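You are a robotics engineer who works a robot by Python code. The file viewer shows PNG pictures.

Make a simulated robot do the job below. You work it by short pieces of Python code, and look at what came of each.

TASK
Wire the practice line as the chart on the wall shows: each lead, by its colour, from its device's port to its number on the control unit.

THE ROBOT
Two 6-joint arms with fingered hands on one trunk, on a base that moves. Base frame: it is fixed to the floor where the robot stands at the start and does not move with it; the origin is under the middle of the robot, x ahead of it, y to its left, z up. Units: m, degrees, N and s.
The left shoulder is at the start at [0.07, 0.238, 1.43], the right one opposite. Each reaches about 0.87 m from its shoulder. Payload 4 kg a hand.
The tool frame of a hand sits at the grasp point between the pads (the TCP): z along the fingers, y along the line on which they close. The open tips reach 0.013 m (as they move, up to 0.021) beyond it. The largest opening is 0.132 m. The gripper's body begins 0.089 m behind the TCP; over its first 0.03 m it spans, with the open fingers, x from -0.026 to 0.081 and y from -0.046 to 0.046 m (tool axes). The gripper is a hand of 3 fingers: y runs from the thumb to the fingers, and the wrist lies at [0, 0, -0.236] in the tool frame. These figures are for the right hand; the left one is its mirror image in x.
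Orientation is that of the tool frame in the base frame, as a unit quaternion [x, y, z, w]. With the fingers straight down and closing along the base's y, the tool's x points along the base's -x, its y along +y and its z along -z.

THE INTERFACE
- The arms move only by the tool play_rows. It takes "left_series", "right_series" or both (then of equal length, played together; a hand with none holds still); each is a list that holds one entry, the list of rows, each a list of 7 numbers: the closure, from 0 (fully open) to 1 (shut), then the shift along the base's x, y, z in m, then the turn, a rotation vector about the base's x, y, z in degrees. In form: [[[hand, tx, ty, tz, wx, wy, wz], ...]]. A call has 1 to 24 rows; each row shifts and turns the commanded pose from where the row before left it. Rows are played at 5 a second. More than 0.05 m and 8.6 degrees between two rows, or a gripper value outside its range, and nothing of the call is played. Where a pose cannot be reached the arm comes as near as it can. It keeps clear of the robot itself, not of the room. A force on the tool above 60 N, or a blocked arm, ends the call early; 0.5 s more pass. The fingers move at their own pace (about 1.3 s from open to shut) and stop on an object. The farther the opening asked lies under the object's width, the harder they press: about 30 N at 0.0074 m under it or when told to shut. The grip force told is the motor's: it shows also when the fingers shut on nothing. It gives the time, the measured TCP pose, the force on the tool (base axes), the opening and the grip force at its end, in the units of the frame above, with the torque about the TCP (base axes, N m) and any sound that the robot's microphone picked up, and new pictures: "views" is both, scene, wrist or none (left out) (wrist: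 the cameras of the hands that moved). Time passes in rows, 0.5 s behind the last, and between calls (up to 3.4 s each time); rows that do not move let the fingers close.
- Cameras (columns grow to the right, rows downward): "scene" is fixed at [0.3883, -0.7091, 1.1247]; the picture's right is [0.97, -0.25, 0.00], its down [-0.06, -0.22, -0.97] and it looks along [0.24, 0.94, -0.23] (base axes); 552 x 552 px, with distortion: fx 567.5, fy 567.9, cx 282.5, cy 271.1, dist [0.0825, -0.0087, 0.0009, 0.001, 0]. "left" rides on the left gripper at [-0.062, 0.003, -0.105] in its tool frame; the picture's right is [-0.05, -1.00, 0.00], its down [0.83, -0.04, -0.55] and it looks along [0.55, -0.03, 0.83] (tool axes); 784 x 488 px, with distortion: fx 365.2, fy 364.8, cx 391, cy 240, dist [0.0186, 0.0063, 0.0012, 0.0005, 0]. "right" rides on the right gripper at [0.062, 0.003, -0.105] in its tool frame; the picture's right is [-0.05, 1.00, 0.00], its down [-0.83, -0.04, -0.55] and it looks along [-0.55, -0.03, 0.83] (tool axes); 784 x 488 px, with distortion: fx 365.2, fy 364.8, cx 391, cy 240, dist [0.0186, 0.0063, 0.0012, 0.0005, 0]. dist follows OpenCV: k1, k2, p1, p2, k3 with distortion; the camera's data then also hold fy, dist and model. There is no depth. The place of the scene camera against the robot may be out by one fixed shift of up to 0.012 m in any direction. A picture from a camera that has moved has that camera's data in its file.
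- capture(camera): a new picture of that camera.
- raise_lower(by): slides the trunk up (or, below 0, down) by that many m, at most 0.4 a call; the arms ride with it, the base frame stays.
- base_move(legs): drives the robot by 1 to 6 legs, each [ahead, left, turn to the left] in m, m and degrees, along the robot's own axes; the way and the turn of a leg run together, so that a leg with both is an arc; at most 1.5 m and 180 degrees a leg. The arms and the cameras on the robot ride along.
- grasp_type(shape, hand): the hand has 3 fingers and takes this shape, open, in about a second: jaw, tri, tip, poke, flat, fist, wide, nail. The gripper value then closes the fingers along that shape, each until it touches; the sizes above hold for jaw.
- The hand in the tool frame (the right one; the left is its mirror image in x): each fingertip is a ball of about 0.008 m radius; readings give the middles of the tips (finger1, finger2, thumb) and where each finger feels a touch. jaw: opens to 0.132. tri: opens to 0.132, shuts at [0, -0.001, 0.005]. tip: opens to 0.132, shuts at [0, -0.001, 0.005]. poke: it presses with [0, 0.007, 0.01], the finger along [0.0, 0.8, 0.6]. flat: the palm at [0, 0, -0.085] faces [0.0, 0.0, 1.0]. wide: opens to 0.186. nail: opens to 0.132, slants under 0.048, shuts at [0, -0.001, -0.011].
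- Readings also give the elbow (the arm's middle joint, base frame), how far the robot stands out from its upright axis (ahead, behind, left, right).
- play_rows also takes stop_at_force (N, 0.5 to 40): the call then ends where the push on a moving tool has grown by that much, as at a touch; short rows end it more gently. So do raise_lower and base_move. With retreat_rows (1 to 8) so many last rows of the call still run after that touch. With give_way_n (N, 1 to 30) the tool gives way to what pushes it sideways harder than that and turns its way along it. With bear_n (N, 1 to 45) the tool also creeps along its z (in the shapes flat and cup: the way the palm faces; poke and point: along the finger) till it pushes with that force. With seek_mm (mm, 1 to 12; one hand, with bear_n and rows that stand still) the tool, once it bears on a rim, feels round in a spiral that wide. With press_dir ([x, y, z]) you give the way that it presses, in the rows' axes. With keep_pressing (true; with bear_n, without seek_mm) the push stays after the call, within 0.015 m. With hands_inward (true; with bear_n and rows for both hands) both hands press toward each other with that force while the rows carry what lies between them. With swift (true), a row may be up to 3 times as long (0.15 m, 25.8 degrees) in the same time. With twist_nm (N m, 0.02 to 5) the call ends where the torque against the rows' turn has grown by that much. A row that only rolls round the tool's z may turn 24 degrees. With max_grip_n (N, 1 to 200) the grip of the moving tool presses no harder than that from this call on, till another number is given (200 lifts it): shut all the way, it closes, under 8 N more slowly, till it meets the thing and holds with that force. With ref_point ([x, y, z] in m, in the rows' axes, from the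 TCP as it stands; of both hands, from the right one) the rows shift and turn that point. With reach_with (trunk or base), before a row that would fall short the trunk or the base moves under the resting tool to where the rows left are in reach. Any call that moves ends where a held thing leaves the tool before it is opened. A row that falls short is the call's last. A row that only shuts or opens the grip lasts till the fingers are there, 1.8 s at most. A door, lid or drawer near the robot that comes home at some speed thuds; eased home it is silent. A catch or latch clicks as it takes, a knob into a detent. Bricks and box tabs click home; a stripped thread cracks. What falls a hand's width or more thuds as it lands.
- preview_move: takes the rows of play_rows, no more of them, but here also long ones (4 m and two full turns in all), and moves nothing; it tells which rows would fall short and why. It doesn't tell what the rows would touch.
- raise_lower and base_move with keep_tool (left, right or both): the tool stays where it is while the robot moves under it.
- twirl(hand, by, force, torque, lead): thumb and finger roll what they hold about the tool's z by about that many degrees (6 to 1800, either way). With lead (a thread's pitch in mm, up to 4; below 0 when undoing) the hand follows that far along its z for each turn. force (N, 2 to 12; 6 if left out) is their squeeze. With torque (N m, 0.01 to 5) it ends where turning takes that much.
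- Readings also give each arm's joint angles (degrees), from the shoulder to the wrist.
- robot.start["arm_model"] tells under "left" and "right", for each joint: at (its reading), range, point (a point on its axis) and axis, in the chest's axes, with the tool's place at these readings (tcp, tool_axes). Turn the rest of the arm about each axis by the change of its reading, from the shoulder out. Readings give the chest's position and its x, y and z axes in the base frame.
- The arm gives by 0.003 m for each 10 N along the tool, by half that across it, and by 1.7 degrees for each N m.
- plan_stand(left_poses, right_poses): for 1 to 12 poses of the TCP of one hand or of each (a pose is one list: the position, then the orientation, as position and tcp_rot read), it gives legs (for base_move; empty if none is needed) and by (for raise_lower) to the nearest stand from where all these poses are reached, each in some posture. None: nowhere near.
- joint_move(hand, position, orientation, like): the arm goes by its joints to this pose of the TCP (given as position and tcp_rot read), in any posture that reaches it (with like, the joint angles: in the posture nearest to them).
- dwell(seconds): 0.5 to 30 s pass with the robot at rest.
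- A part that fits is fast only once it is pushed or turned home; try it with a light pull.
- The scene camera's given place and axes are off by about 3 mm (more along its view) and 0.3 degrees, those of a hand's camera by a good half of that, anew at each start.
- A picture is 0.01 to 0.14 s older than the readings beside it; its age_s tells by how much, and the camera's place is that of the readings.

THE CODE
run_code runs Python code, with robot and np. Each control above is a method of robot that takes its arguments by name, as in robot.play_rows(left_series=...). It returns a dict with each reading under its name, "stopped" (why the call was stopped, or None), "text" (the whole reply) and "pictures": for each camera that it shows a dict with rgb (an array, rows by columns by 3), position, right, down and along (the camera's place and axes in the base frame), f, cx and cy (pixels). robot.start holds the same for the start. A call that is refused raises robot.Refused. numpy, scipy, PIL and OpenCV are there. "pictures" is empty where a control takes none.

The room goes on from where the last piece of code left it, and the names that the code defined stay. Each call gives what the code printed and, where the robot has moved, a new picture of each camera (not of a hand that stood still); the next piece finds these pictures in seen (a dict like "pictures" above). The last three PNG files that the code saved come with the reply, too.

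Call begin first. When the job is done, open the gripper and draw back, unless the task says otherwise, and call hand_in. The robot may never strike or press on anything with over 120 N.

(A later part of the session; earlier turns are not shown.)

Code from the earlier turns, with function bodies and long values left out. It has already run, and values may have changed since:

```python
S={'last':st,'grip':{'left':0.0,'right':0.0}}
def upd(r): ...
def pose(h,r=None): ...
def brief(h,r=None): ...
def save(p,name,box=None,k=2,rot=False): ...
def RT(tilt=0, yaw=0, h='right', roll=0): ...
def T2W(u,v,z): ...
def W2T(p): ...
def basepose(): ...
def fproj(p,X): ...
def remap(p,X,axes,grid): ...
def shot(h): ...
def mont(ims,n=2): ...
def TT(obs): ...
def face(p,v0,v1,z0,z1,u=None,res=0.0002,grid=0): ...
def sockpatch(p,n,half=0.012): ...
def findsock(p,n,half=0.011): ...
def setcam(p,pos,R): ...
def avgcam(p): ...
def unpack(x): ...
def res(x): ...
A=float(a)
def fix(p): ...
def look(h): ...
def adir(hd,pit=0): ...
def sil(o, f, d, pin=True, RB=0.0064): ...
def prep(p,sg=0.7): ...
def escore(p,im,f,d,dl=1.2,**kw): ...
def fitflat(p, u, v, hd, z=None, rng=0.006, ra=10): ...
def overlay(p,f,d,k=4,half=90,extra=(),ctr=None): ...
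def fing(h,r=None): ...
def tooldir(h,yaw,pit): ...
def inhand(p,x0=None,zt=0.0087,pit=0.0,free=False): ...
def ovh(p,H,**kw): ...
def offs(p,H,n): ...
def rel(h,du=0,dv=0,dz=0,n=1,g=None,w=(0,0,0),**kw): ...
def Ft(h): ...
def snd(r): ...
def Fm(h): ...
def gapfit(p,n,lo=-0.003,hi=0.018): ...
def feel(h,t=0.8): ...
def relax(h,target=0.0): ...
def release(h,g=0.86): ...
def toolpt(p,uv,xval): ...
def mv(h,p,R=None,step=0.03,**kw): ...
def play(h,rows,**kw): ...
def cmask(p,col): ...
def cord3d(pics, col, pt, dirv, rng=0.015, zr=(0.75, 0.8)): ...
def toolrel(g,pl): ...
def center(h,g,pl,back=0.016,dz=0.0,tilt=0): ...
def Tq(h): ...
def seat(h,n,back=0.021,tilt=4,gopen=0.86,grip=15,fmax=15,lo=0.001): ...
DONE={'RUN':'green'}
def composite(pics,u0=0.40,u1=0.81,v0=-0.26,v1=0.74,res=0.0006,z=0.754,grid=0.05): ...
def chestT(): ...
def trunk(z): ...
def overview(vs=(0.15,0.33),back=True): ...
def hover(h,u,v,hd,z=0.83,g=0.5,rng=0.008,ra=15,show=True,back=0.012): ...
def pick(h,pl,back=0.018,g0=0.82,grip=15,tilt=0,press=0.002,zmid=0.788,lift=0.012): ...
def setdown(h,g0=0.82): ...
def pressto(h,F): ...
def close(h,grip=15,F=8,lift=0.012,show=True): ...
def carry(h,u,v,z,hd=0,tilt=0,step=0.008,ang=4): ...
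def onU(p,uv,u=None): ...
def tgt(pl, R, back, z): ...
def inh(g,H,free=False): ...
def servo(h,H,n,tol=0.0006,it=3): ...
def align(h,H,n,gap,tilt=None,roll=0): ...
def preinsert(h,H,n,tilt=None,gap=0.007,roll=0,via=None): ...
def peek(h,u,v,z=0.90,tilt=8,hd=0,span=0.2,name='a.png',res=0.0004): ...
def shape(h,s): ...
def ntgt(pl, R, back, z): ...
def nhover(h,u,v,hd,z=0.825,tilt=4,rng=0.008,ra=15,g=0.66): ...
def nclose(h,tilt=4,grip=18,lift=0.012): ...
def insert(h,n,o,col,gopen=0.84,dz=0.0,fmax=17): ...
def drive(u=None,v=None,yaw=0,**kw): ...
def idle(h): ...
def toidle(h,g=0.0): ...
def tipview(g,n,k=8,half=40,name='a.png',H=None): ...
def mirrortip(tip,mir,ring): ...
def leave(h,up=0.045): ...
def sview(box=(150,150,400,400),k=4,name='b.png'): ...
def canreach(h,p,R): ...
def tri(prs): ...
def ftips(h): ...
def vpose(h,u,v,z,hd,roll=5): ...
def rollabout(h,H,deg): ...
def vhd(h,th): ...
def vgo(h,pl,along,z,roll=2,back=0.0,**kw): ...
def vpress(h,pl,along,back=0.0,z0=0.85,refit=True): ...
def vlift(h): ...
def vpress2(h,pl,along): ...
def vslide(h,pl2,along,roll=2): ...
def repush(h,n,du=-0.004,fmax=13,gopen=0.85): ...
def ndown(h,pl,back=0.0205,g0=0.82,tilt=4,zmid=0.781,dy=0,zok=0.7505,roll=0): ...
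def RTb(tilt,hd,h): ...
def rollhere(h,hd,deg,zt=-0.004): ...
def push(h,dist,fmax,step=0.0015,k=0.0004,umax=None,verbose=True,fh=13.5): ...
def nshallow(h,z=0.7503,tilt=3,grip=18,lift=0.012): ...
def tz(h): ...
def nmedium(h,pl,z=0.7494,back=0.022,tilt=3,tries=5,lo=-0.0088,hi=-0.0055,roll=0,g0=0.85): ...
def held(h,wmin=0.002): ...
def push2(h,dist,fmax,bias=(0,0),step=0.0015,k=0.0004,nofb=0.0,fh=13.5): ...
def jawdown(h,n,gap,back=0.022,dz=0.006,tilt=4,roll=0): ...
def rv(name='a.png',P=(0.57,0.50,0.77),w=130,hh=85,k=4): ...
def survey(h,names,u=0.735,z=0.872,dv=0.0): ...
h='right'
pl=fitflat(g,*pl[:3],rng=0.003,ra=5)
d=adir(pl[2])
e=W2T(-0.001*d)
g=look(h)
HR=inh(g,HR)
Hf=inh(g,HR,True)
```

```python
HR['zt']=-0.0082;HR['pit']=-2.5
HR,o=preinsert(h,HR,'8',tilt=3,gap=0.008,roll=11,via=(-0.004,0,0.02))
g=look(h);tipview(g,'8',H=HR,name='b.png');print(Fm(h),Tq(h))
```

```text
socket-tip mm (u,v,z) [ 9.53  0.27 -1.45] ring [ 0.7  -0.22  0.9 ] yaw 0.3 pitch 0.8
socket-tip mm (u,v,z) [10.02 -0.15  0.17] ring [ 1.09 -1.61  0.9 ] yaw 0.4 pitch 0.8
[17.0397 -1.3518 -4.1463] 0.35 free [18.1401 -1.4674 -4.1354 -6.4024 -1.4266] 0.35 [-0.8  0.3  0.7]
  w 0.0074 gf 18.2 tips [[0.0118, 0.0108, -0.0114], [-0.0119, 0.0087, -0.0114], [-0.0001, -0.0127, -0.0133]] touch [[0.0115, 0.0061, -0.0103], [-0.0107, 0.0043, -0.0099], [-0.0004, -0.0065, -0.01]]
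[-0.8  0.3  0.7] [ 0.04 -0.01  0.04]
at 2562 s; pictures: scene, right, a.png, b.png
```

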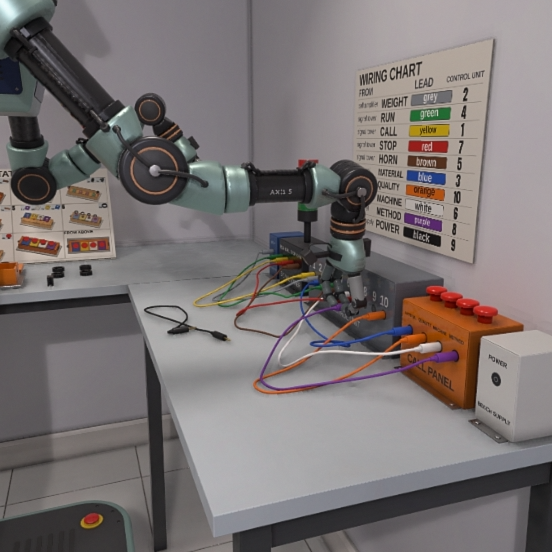

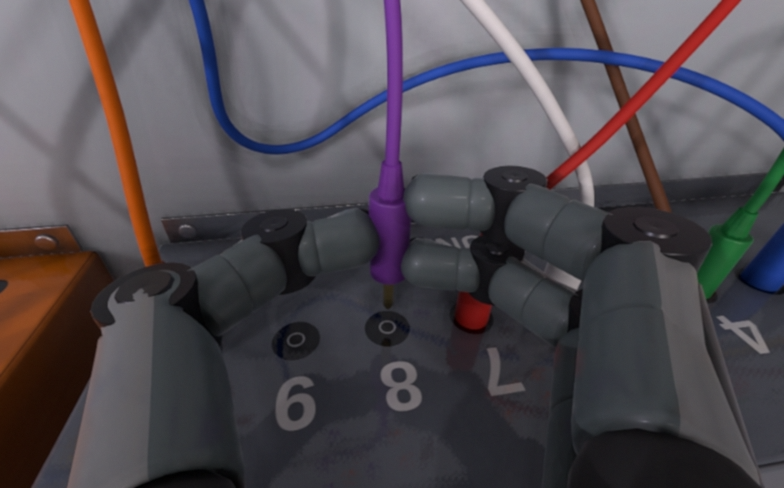

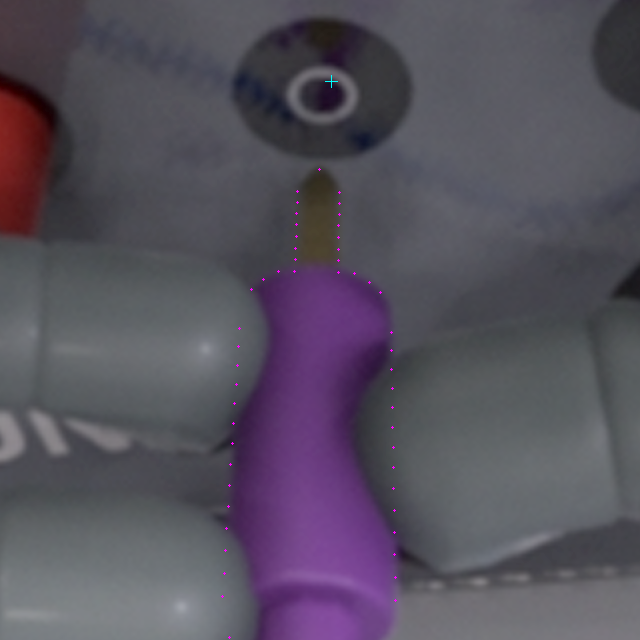

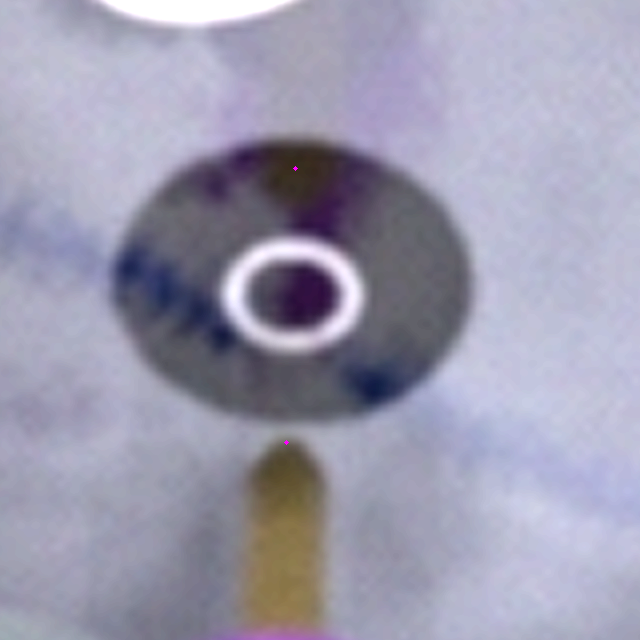

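```python
o=mirrortip((286,439),(298,203),(293,294))
rel(h,0.002,o[1],o[2]*0.8);upd(robot.dwell(seconds=0.6))
g=look(h);HR=inh(g,HR);offs(g,HR,'8');tipview(g,'8',H=HR,name='b.png');print(Fm(h),Tq(h))
```

```text
socket-tip [ 8.65 -0.29  1.37]
socket-tip mm (u,v,z) [ 7.  -0.1 -0.3] ring [0.69 0.66 0.87] yaw 0.4 pitch 0.8
[-1.2 -0.3  0.8] [ 0.01 -0.04  0.  ]
at 2564 s; pictures: scene, b.png
```

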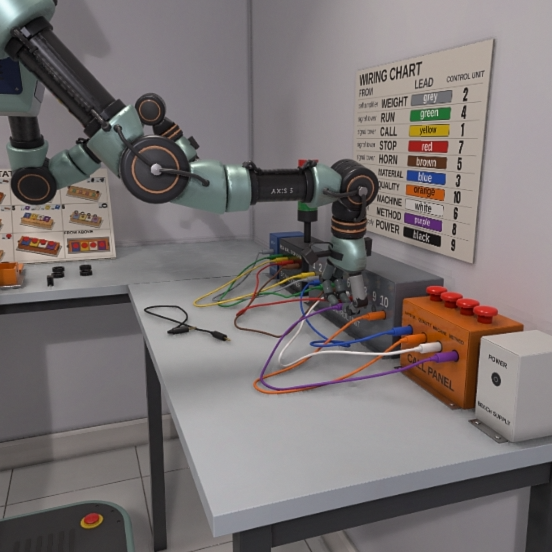

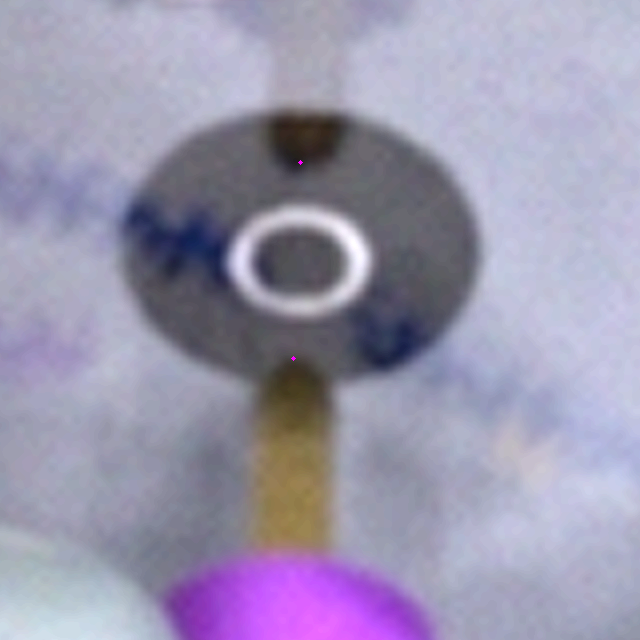

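```python
o=mirrortip((294,357),(303,172),(299,262))
rel(h,du=o[0]-0.0025,dv=o[1],dz=o[2]*0.5,n=3,stop_at_force=4)
snap=push2(h,0.024,12,nofb=0.003)
release(h,0.86);upd(robot.dwell(seconds=0.5))
g=look(h);x,sc_,fd_=gapfit(g,'8',-0.003,0.014);print(snap,x,sc_);save(overlay(g,*fd_,k=3),'a.png',k=1)
```

```text
socket-tip [ 6.62 -0.02 -0.01]
HEARD snap
   760.2:-0,-1,2[0.00] 760.8:-1,-1,2[0.03] 761.6:-1,-1,1[0.04] 763.9:-0,1,-0[0.03] 764.9:-0,0,1[-0.01] 766.9:-2,0,1[0.03] 767.8:-4,-0,1[0.01] 767.0:-4,0,1[0.01] 770.7:-3,0,-1[-0.01] 772.7:-3,0,-0[0.01] 773.2:-3,1,-0[0.01] 774.6:-6,0,1[0.02] 775.0:-7,0,0[-0.03] 775.7:-9,0,0[-0.04] 775.5:-11,0,1[0.00] 779.8:-10,-0,1[0.01] 779.2:-11,0,1[0.00] SNAP 779.7:-12,1,-0[0.02] 779.9:-14,0,1[0.03] T [ 0.01 -0.11  0.03]
True [0.1178 0.5096 0.956 ] 0.42007448968657274
at 2587 s; pictures: scene, right, a.png
```

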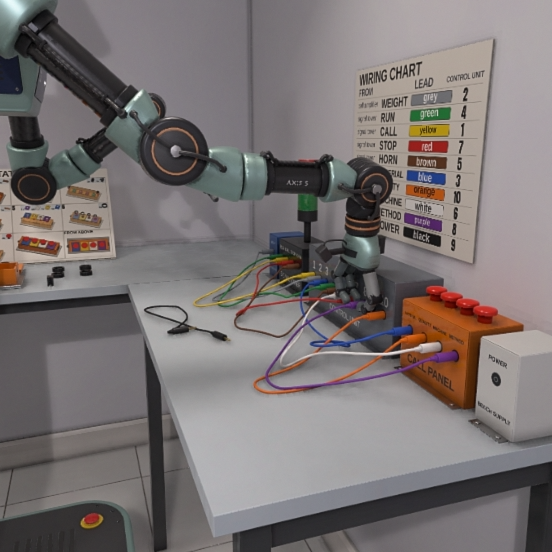

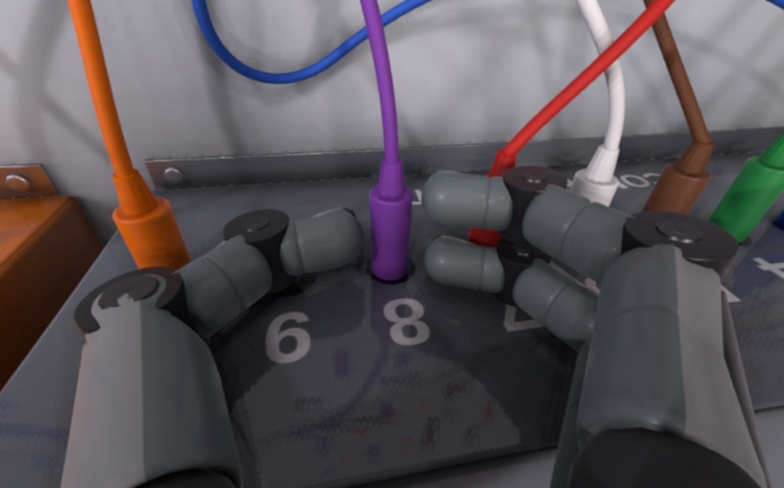

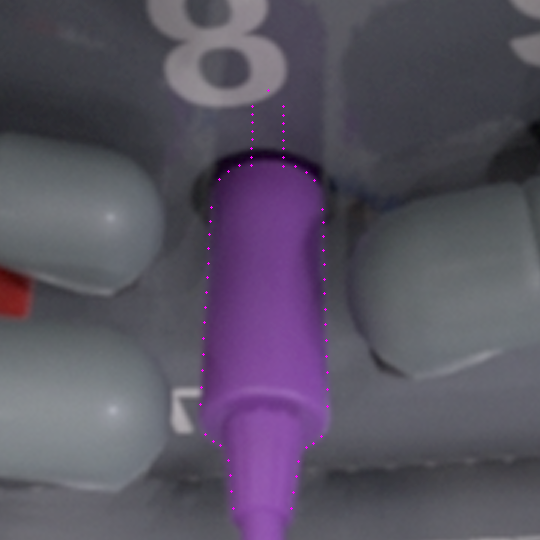

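```python
DONE['8']='purple'
repush(h,'8',du=-0.006,fmax=16,gopen=0.86)
leave(h);rel(h,du=-0.04,dz=0.03,n=3)
shape(h,'jaw');toidle(h)
OV=overview(vs=(0.33,0.17));save(composite(OV),'b.png',k=1)
```

```text
[0.7724 0.1443 0.8155] Fm [-0.5 -0.6  0.2] T [-0.01  0.   -0.01] gf 15.4 w 0.0041 []
   771.9:-4,-0,1 772.0:-6,-0,0 772.3:-10,-0,1 773.6:-13,0,2 773.6:-13,1,1 773.7:-15,0,0 773.9:-20,-0,3 T [-0.   -0.14 -0.06]
gap before [-1.9564  0.3408  0.9958] after [-0.2942  1.5826  0.6086] 0.4 snap False
base [0.0778 0.3346] -0.2 None
base [0.0795 0.1626] -0.1 None
at 2619 s; pictures: scene, right, left, a.png, b.png
```

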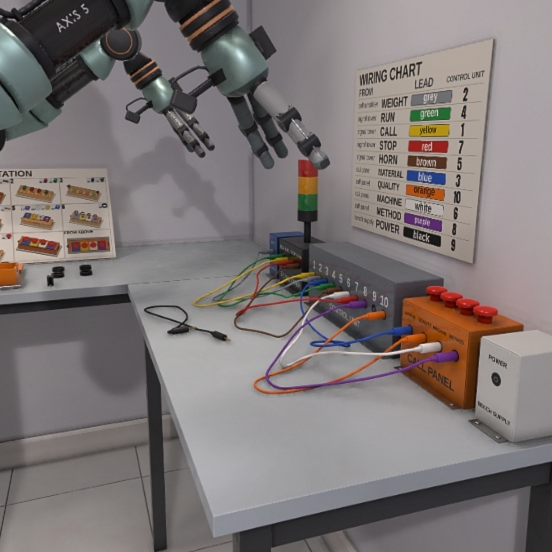

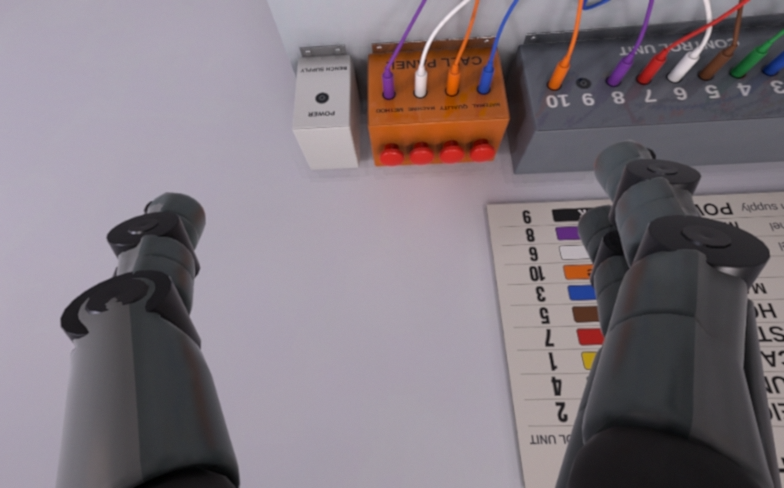

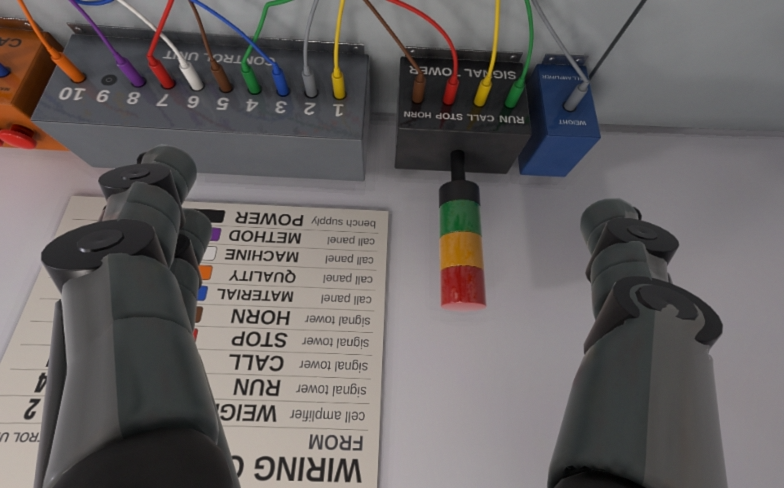

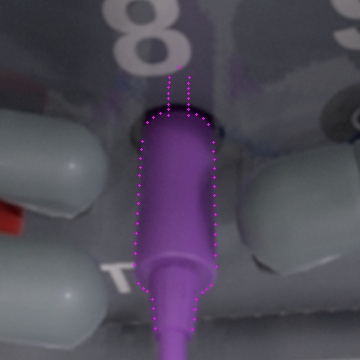

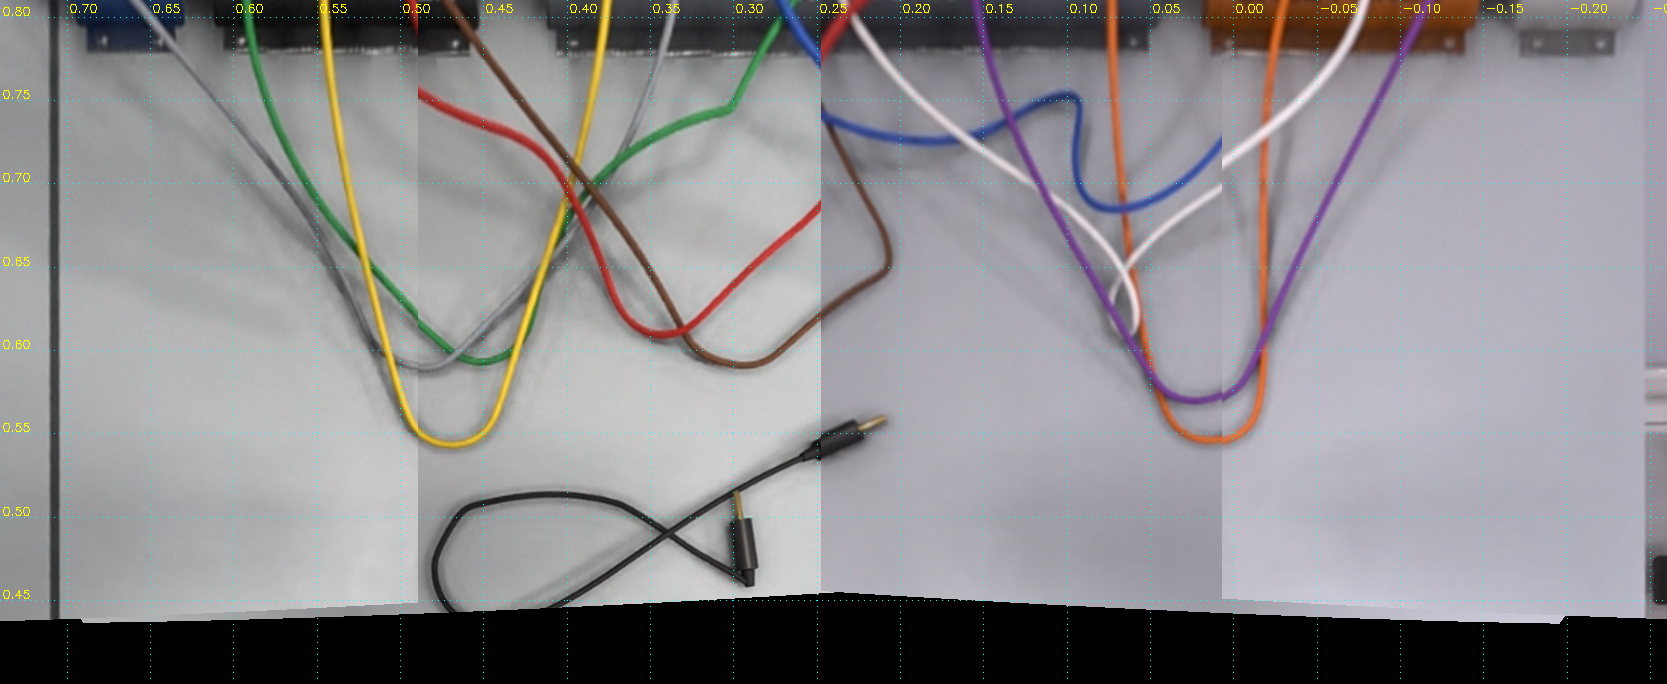

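```python
h='right';drive(u=0.09,v=0.27,yaw=23);trunk(1.42);shape(h,'nail')
mv(h,T2W(0.55,0.22,0.90),RT(6,A-30,h),g=0.66)
g,pl=nhover(h,0.547,0.238,-70,tilt=3);brief(h)
```

```text
base [0.0904 0.2767] 22.9 None
plug [  0.5464   0.236  -65.7374   0.4277]
right t 2626.9 p [0.5165 0.2971 0.8158] rpy [179.6   3.  116.1] F [-0.8, -0.4, -0.3] w 0.0435 gf 0.1 J [-1.4, -7.7, 0.0, 85.9, -10.7, -84.2, 3.1] stop None
at 2627 s; pictures: scene, right, left, a.png
```

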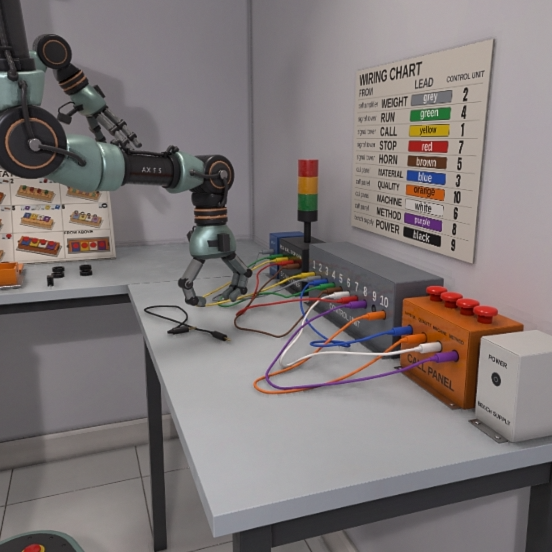

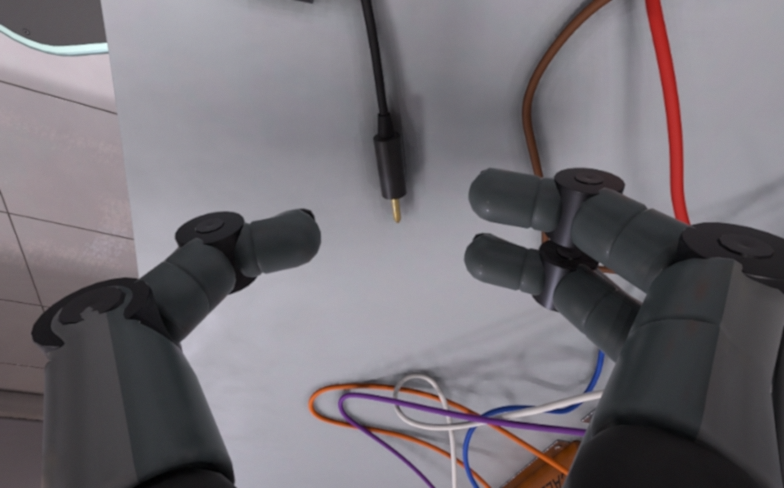

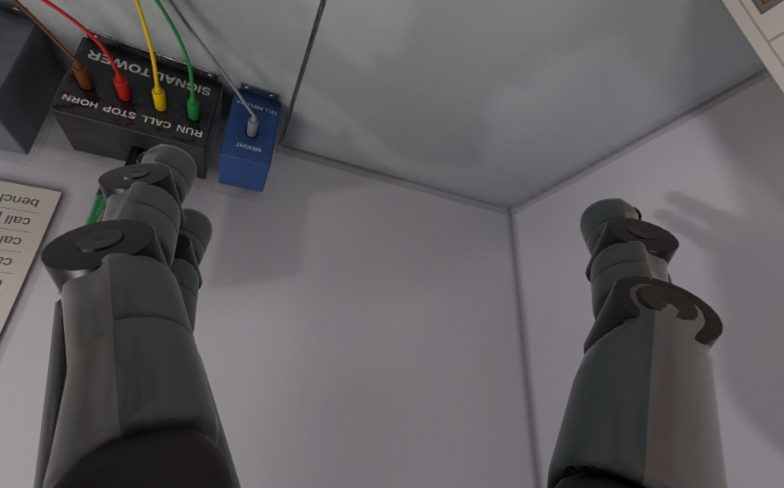

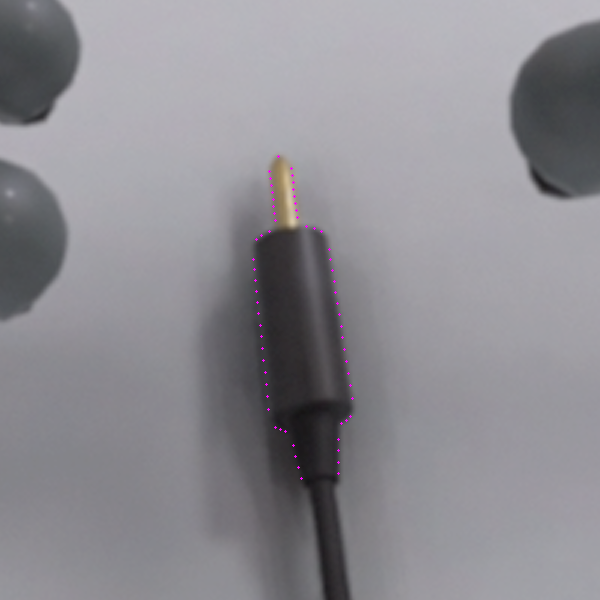

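```python
pl=ndown(h,pl,back=0.022,tilt=3)
rel(h,dz=0.0015,n=1)
HR=nmedium(h,pl,z=0.7490,back=0.022,tilt=3);print(tz(h))
```

```text
mid front 20.5 lat@tcp -0.5 z 16.9 yaw 0.6 0.38
touch stop stopped in row 13 
down z 0.7480 front 22.5 lat@tcp 0.1 z -6.9 yaw -0.0 [-0.2 -0.2  0.9] [ 0.02 -0.    0.02] 0.36
0 z 0.7489 tz -0.0067 w 0.0041 gf 17.7 [-0.4 -0.3  0.4]
  w 0.0039 gf 18.5 tips [[0.0116, 0.01, -0.011], [-0.0119, 0.0091, -0.0104], [0.0008, -0.0123, -0.0124]] touch [[0.0073, 0.004, -0.005], [-0.0097, 0.0042, -0.0075], [-0.0013, -0.0068, -0.0092]]
zt -0.005433333333333333 inhand [23.3292 -1.646  -3.4345] 0.39 free [24.9982 -1.7526 -3.3335 -2.6908 -0.9191] 0.4
-0.007233333333333334
at 2641 s; pictures: scene, right, a.png
```

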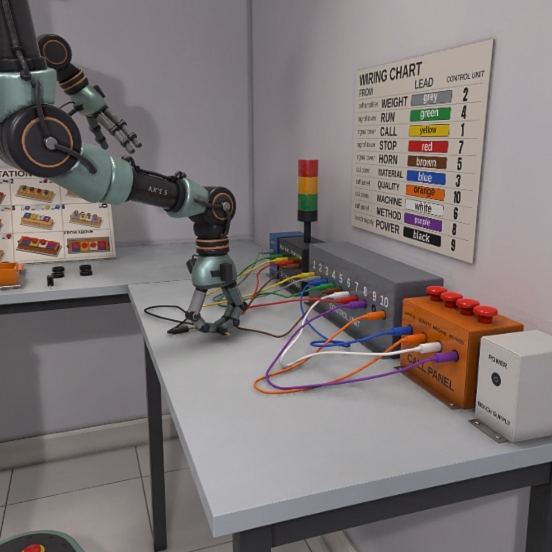

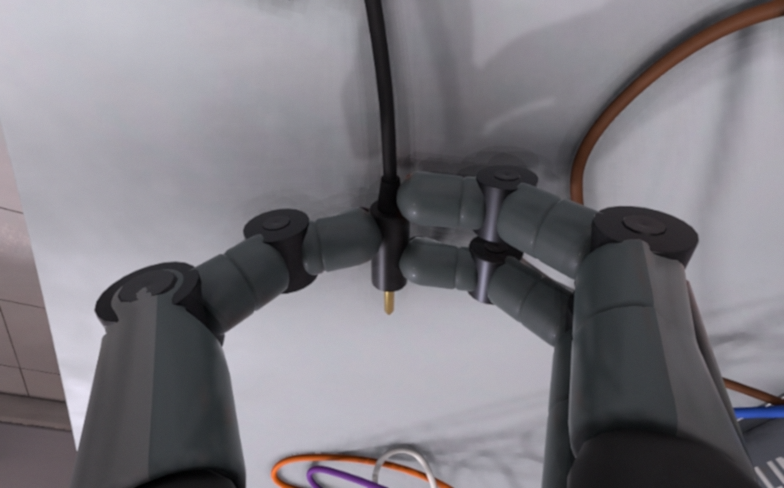

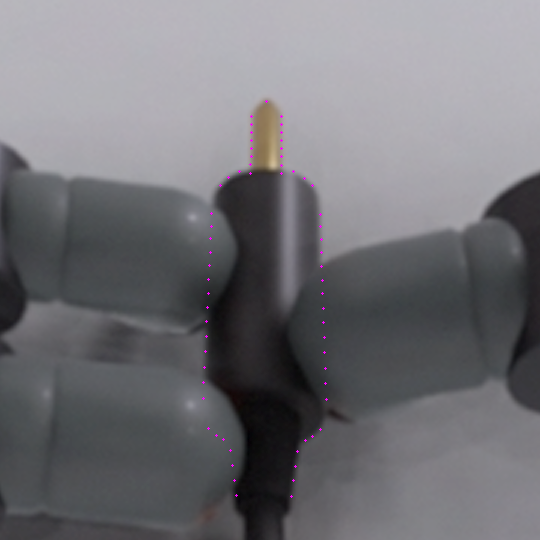

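```python
carry(h,0.56,0.23,0.85,-55,3)
carry(h,0.62,0.19,0.90,-35,6)
sview(box=(100,220,400,420),k=3,name='a.png')
r=upd(robot.raise_lower(by=-0.09,keep_tool='right'));held(h);print(r['stopped'],chestT())
drive(u=0.14,v=0.26,yaw=23,keep_tool='right');held(h)
carry(h,0.71,0.111,0.87,0,4)
g=look(h);HR=inh(g,HR);Hf=inh(g,HR,True);print(HR['x'],HR['sc'],Hf['x'],Hf['sc']);fing(h)
sview(box=(100,220,400,420),k=3)
```

```text
carry [-0.1 -0.5 -0.3] 0.0039;  carry [-0.1  0.2 -0.2] 0.0039;None [0.0941 0.2752 1.3395]
base [0.1401 0.2599] 22.6 None
  carry [-0.4 -0.5  0.8] 0.004;[23.0764 -1.5979 -2.6643] 0.3661764733998824 [24.9863 -1.7277 -2.6051 -2.2506 -0.8833] 0.3722113251774008
  w 0.004 gf 17.6 tips [[0.0121, 0.009, -0.0106], [-0.0119, 0.0091, -0.0104], [0.0002, -0.0127, -0.0116]] touch [[0.0078, 0.0034, -0.0044], [-0.0098, 0.0045, -0.0071], [-0.0001, -0.0065, -0.0078]]
at 2657 s; pictures: scene, right, left, a.png, b.png
```

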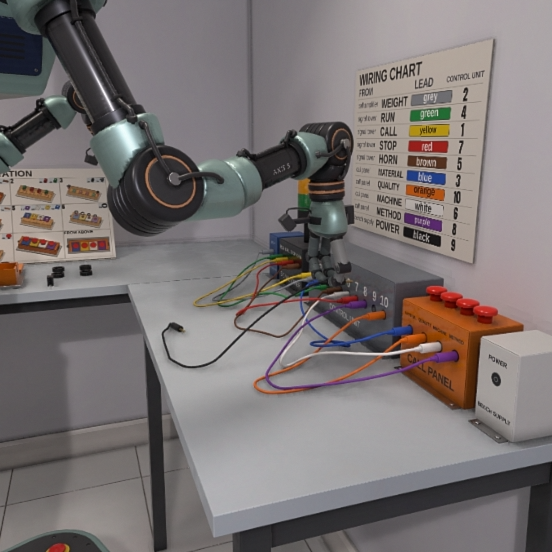

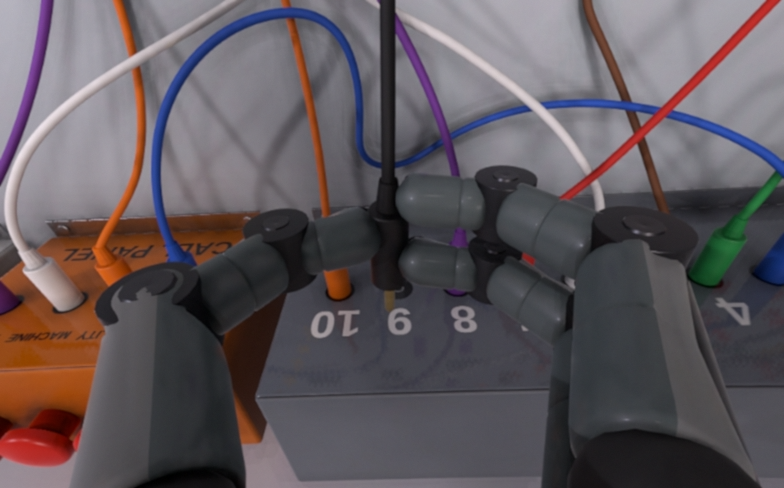

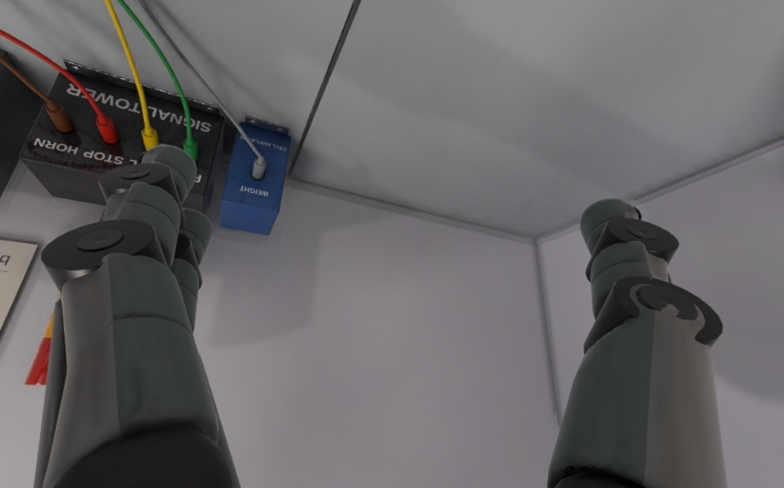

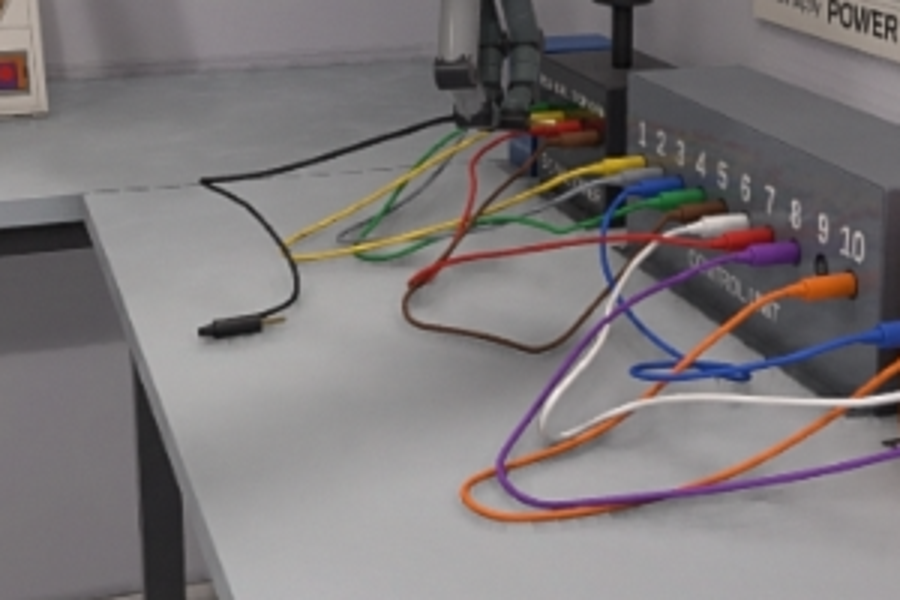

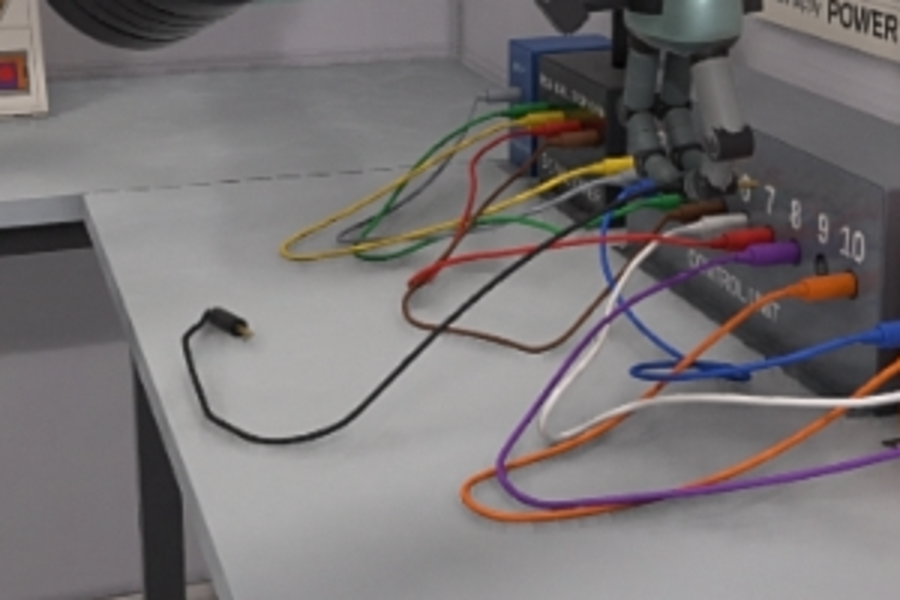

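```python
HR['zt']=-0.0047;HR['pit']=-2.5
HR,o=preinsert(h,HR,'9',tilt=3,gap=0.009,roll=3.5,via=(-0.006,0,0.02))
g=look(h);tipview(g,'9',H=HR,name='b.png');print(Fm(h),Tq(h))
```

```text
socket-tip mm (u,v,z) [10.43 -0.17 -0.05] ring [ 1.1  -0.83  0.87] yaw -0.3 pitch 0.5
[23.091  -1.355  -2.8259] 0.36 free [25.5137 -1.4984 -2.7377 -0.264   2.0794] 0.37 [ 0.5 -0.2  0.2]
  w 0.0028 gf 17.4 tips [[0.0127, 0.0096, -0.0104], [-0.0121, 0.0085, -0.0096], [-0.0001, -0.0122, -0.0125]] touch [[0.0071, 0.0029, -0.0048], [-0.0103, 0.0044, -0.007], [-0.0028, -0.0066, -0.0069]]
[ 0.5 -0.2  0.2] [-0.   -0.01 -0.03]
at 2668 s; pictures: scene, right, a.png, b.png
```

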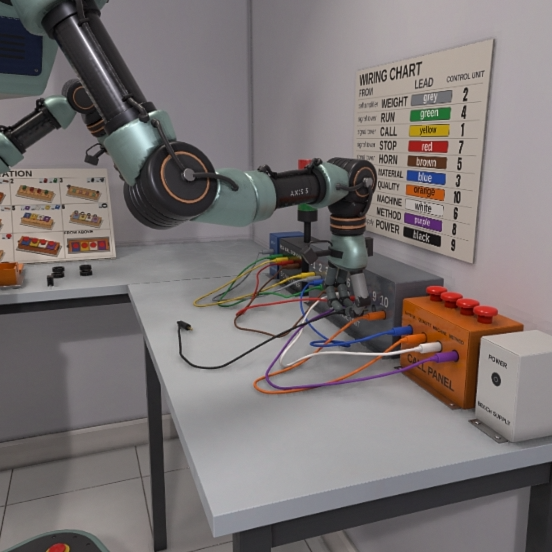

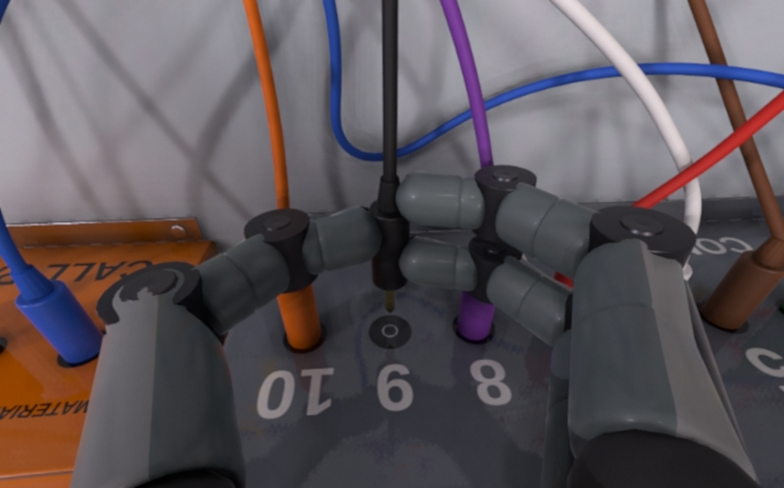

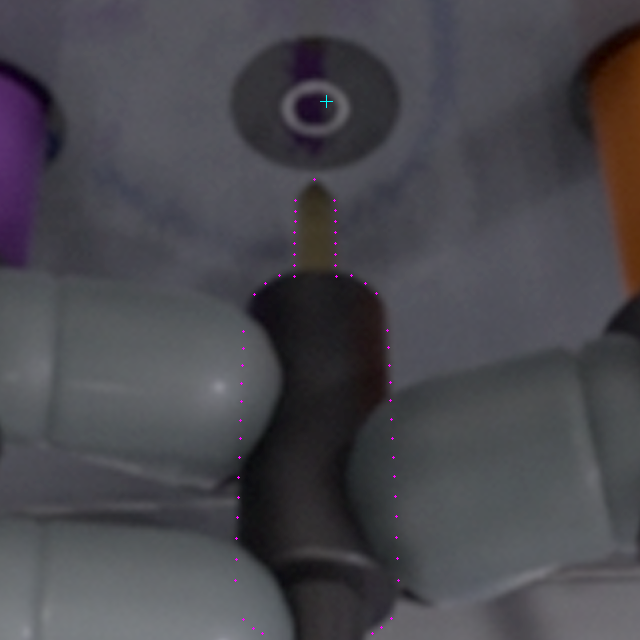

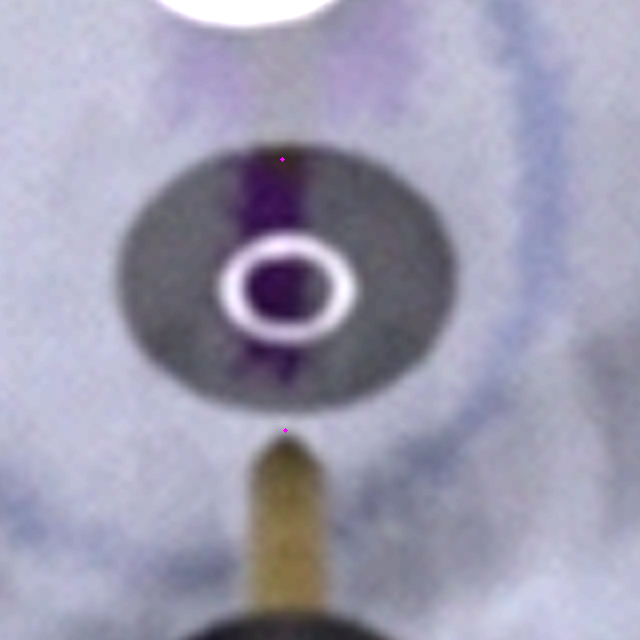

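```python
rel(h,0.0035,0,0.0003,n=2);upd(robot.dwell(seconds=0.5))
g=look(h);HR=inh(g,HR);offs(g,HR,'9');tipview(g,'9',H=HR,name='b.png');print(Fm(h),Tq(h));fing(h)
```

```text
socket-tip mm (u,v,z) [6.65 0.39 0.71] ring [-0.43  0.17  0.87] yaw -0.3 pitch 0.6
[-1.3  0.5  0.5] [-0.02 -0.01 -0.03]
  w 0.0027 gf 17.7 tips [[0.0127, 0.0096, -0.0104], [-0.0121, 0.0085, -0.0096], [-0.0001, -0.0122, -0.0125]] touch [[0.0066, 0.0031, -0.0035], [-0.0099, 0.0043, -0.0076], [-0.0013, -0.0065, -0.0071]]
at 2669 s; pictures: scene, b.png
```

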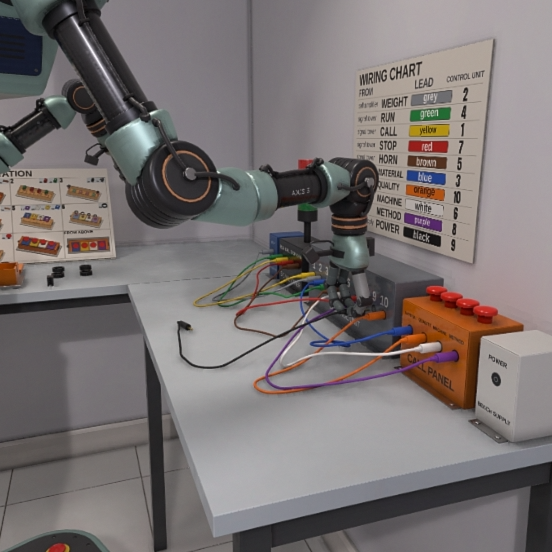

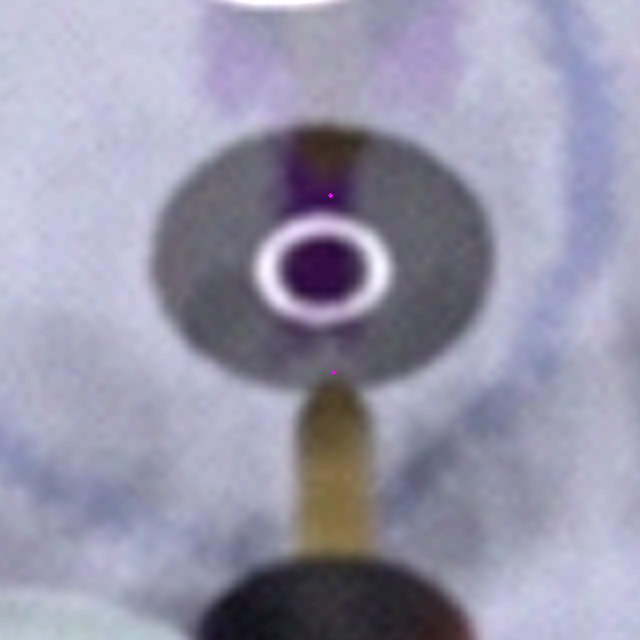

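```python
o=mirrortip((333,373),(328,178),(323,269))
rel(h,du=o[0]-0.0025,dv=o[1],dz=o[2]*0.7,n=3,stop_at_force=4);feel(h,0.5)
snap=push2(h,0.014,6,nofb=0.004)
g=look(h);fing(h);save(g,'a.png',box=(230,150,570,400),k=3,rot=True)
```

```text
socket-tip [7.31 0.36 0.25]
touch stop stopped in row 3 (
[0.7514 0.1102 0.8143] Fm [-0.5 -0.8  1.7] T [ 0.02 -0.01 -0.01] gf 17.9 w 0.0027 []
   751.8:-4,-0,2[0.03] 753.5:-3,-1,4[0.02] 756.3:-2,-0,5[0.02] 756.5:-1,0,3[0.02] 756.8:-2,-0,3[-0.02] 757.0:-1,-0,1[-0.01] 758.1:-4,-0,1[-0.04] 758.4:-5,0,1[-0.11] 759.1:-6,1,0[-0.18] T [-0.09  0.05 -0.18]
  w 0.0021 gf 17.6 tips [[0.0127, 0.0096, -0.0104], [-0.0121, 0.0085, -0.0096], [0.0004, -0.0124, -0.0105]] touch [[0.006, 0.0037, -0.0054], [-0.0116, 0.0039, -0.0059], [-0.0024, -0.0064, -0.006]]
at 2680 s; pictures: scene, right, a.png
```

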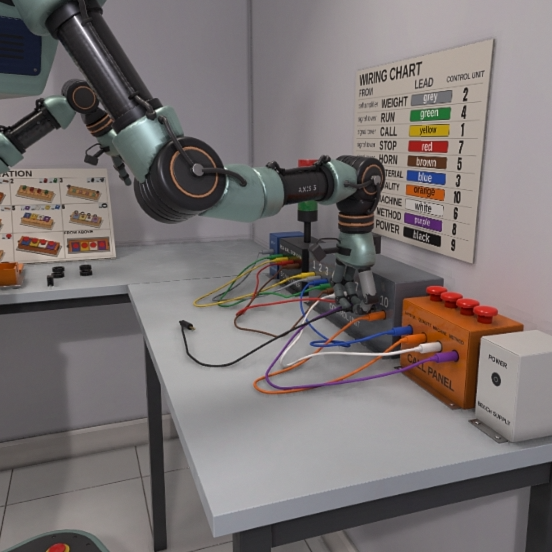

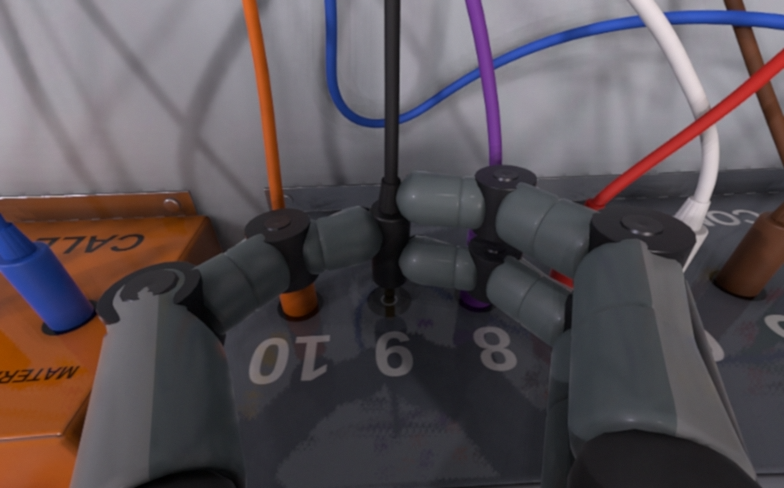

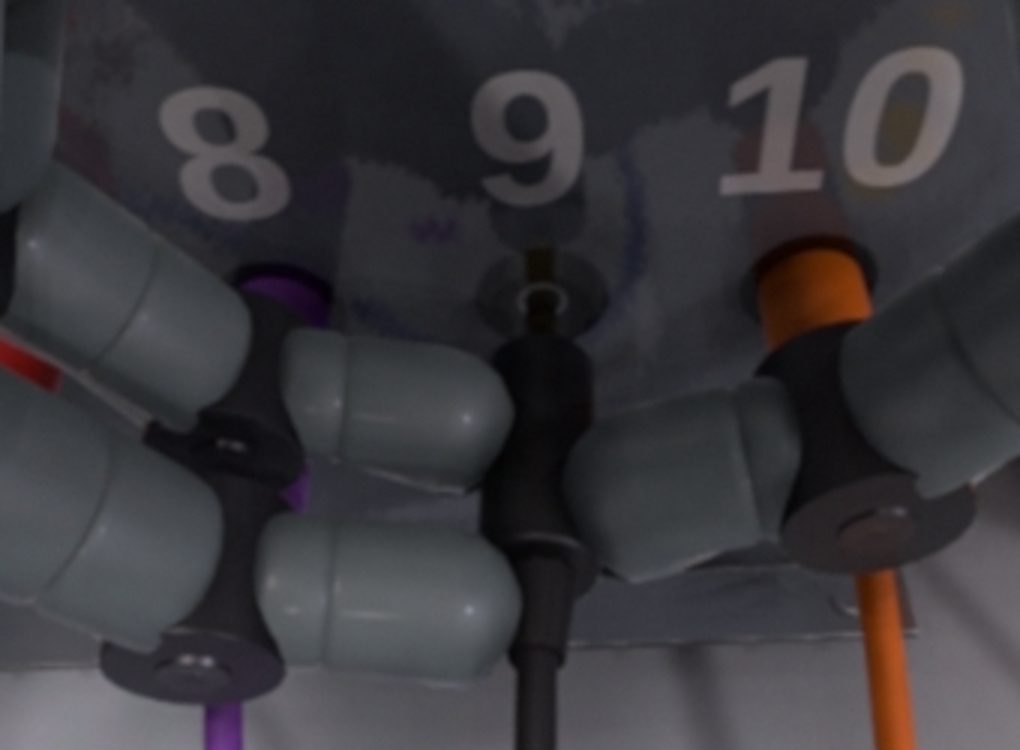

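```python
rel(h,-0.001,0,0);HR=inh(look(h),HR)
rollabout(h,HR,-2.5);feel(h,0.5)
snap=push2(h,0.005,7,step=0.001,bias=(0,2.5));fing(h)
g=look(h);x,sc_,fd_=gapfit(g,'9',0.006,0.016);print(x,sc_);save(overlay(g,*fd_,k=3),'a.png',k=1)
```

```text
F [-3.9  0.3  0.3]
[0.7609 0.1107 0.8166] Fm [-3.6  0.6  0.1] T [0.09 0.06 0.  ] gf 17.6 w 0.0021 []
   761.0:-5,-0,0[0.00] 761.2:-7,-1,2[-0.02] 760.9:-9,0,3[-0.03] T [ 0.06 -0.04 -0.03]
  w 0.0021 gf 18.0 tips [[0.0127, 0.0096, -0.0104], [-0.0121, 0.0085, -0.0096], [0.0004, -0.0124, -0.0105]] touch [[0.0083, 0.0042, -0.0052], [-0.012, 0.004, -0.0041], [-0.0031, -0.0065, -0.0061]]
[10.4248  1.4368 -1.1194] 0.31597703901168545
at 2684 s; pictures: scene, a.png
```

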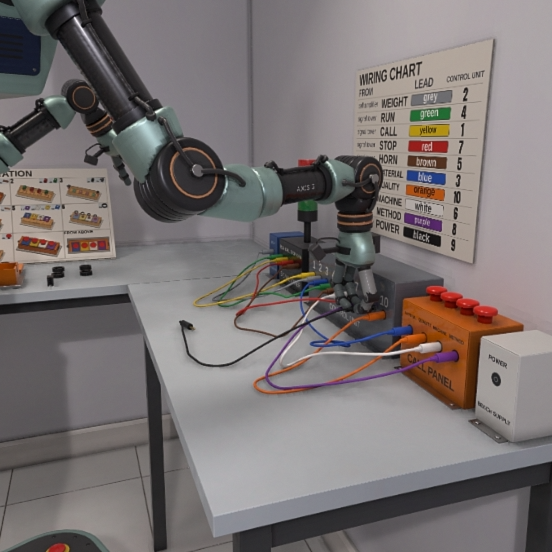

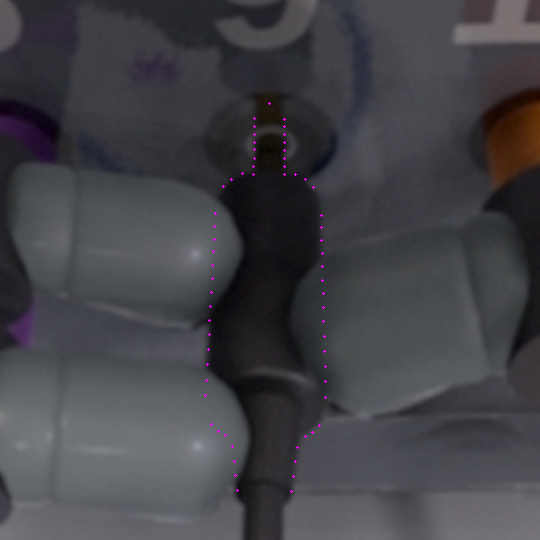

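```python
release(h,0.87);upd(robot.dwell(seconds=0.5));feel(h,0.5)
rel(h,-0.001,0,0.012,n=4,stop_at_force=3);rel(h,-0.008,0,0.04,n=4,stop_at_force=3);upd(robot.dwell(seconds=0.5))
g=look(h);x,sc_,fd_=gapfit(g,'9',0.006,0.016);print(x,sc_);save(overlay(g,*fd_,k=3),'b.png',k=1)
shape(h,'jaw');play(h,[[0.86,0,0,0,0,0,0]]*3);upd(robot.dwell(seconds=0.6));print(S['last'][h+'_gripper_width'])
if 6<x[0]<14 and sc_>0.25:
    gp=jawdown(h,'9',x[0]*1e-3,back=0.0235,dz=0.005,tilt=4,roll=4)
save(look(h),'a.png',box=(230,150,570,400),k=3,rot=True)
```

```text
[0.7597 0.1112 0.8178] Fm [-0.2  0.2  2.3] T [ 0.07 -0.06 -0.01] gf 0.1 w 0.0176 []
[13.5771  0.322  -0.7485] 0.40723516968520057
0.0183
gap [14.0401  0.9603 -0.748 ] 0.42
[0.7592 0.1108 0.8248] Fm [ 0.1 -1.   1.9] T [ 0.05 -0.   -0.03] gf 0.1 w 0.0182 []
  w 0.0182 gf 0.1 tips [[0.0124, 0.0164, 0.0052], [-0.012, 0.0159, 0.0052], [0.0, -0.0173, 0.0041]] touch [None, [-0.0114, 0.0267, 0.0057], None]
at 2702 s; pictures: scene, right, b.png, a.png
```

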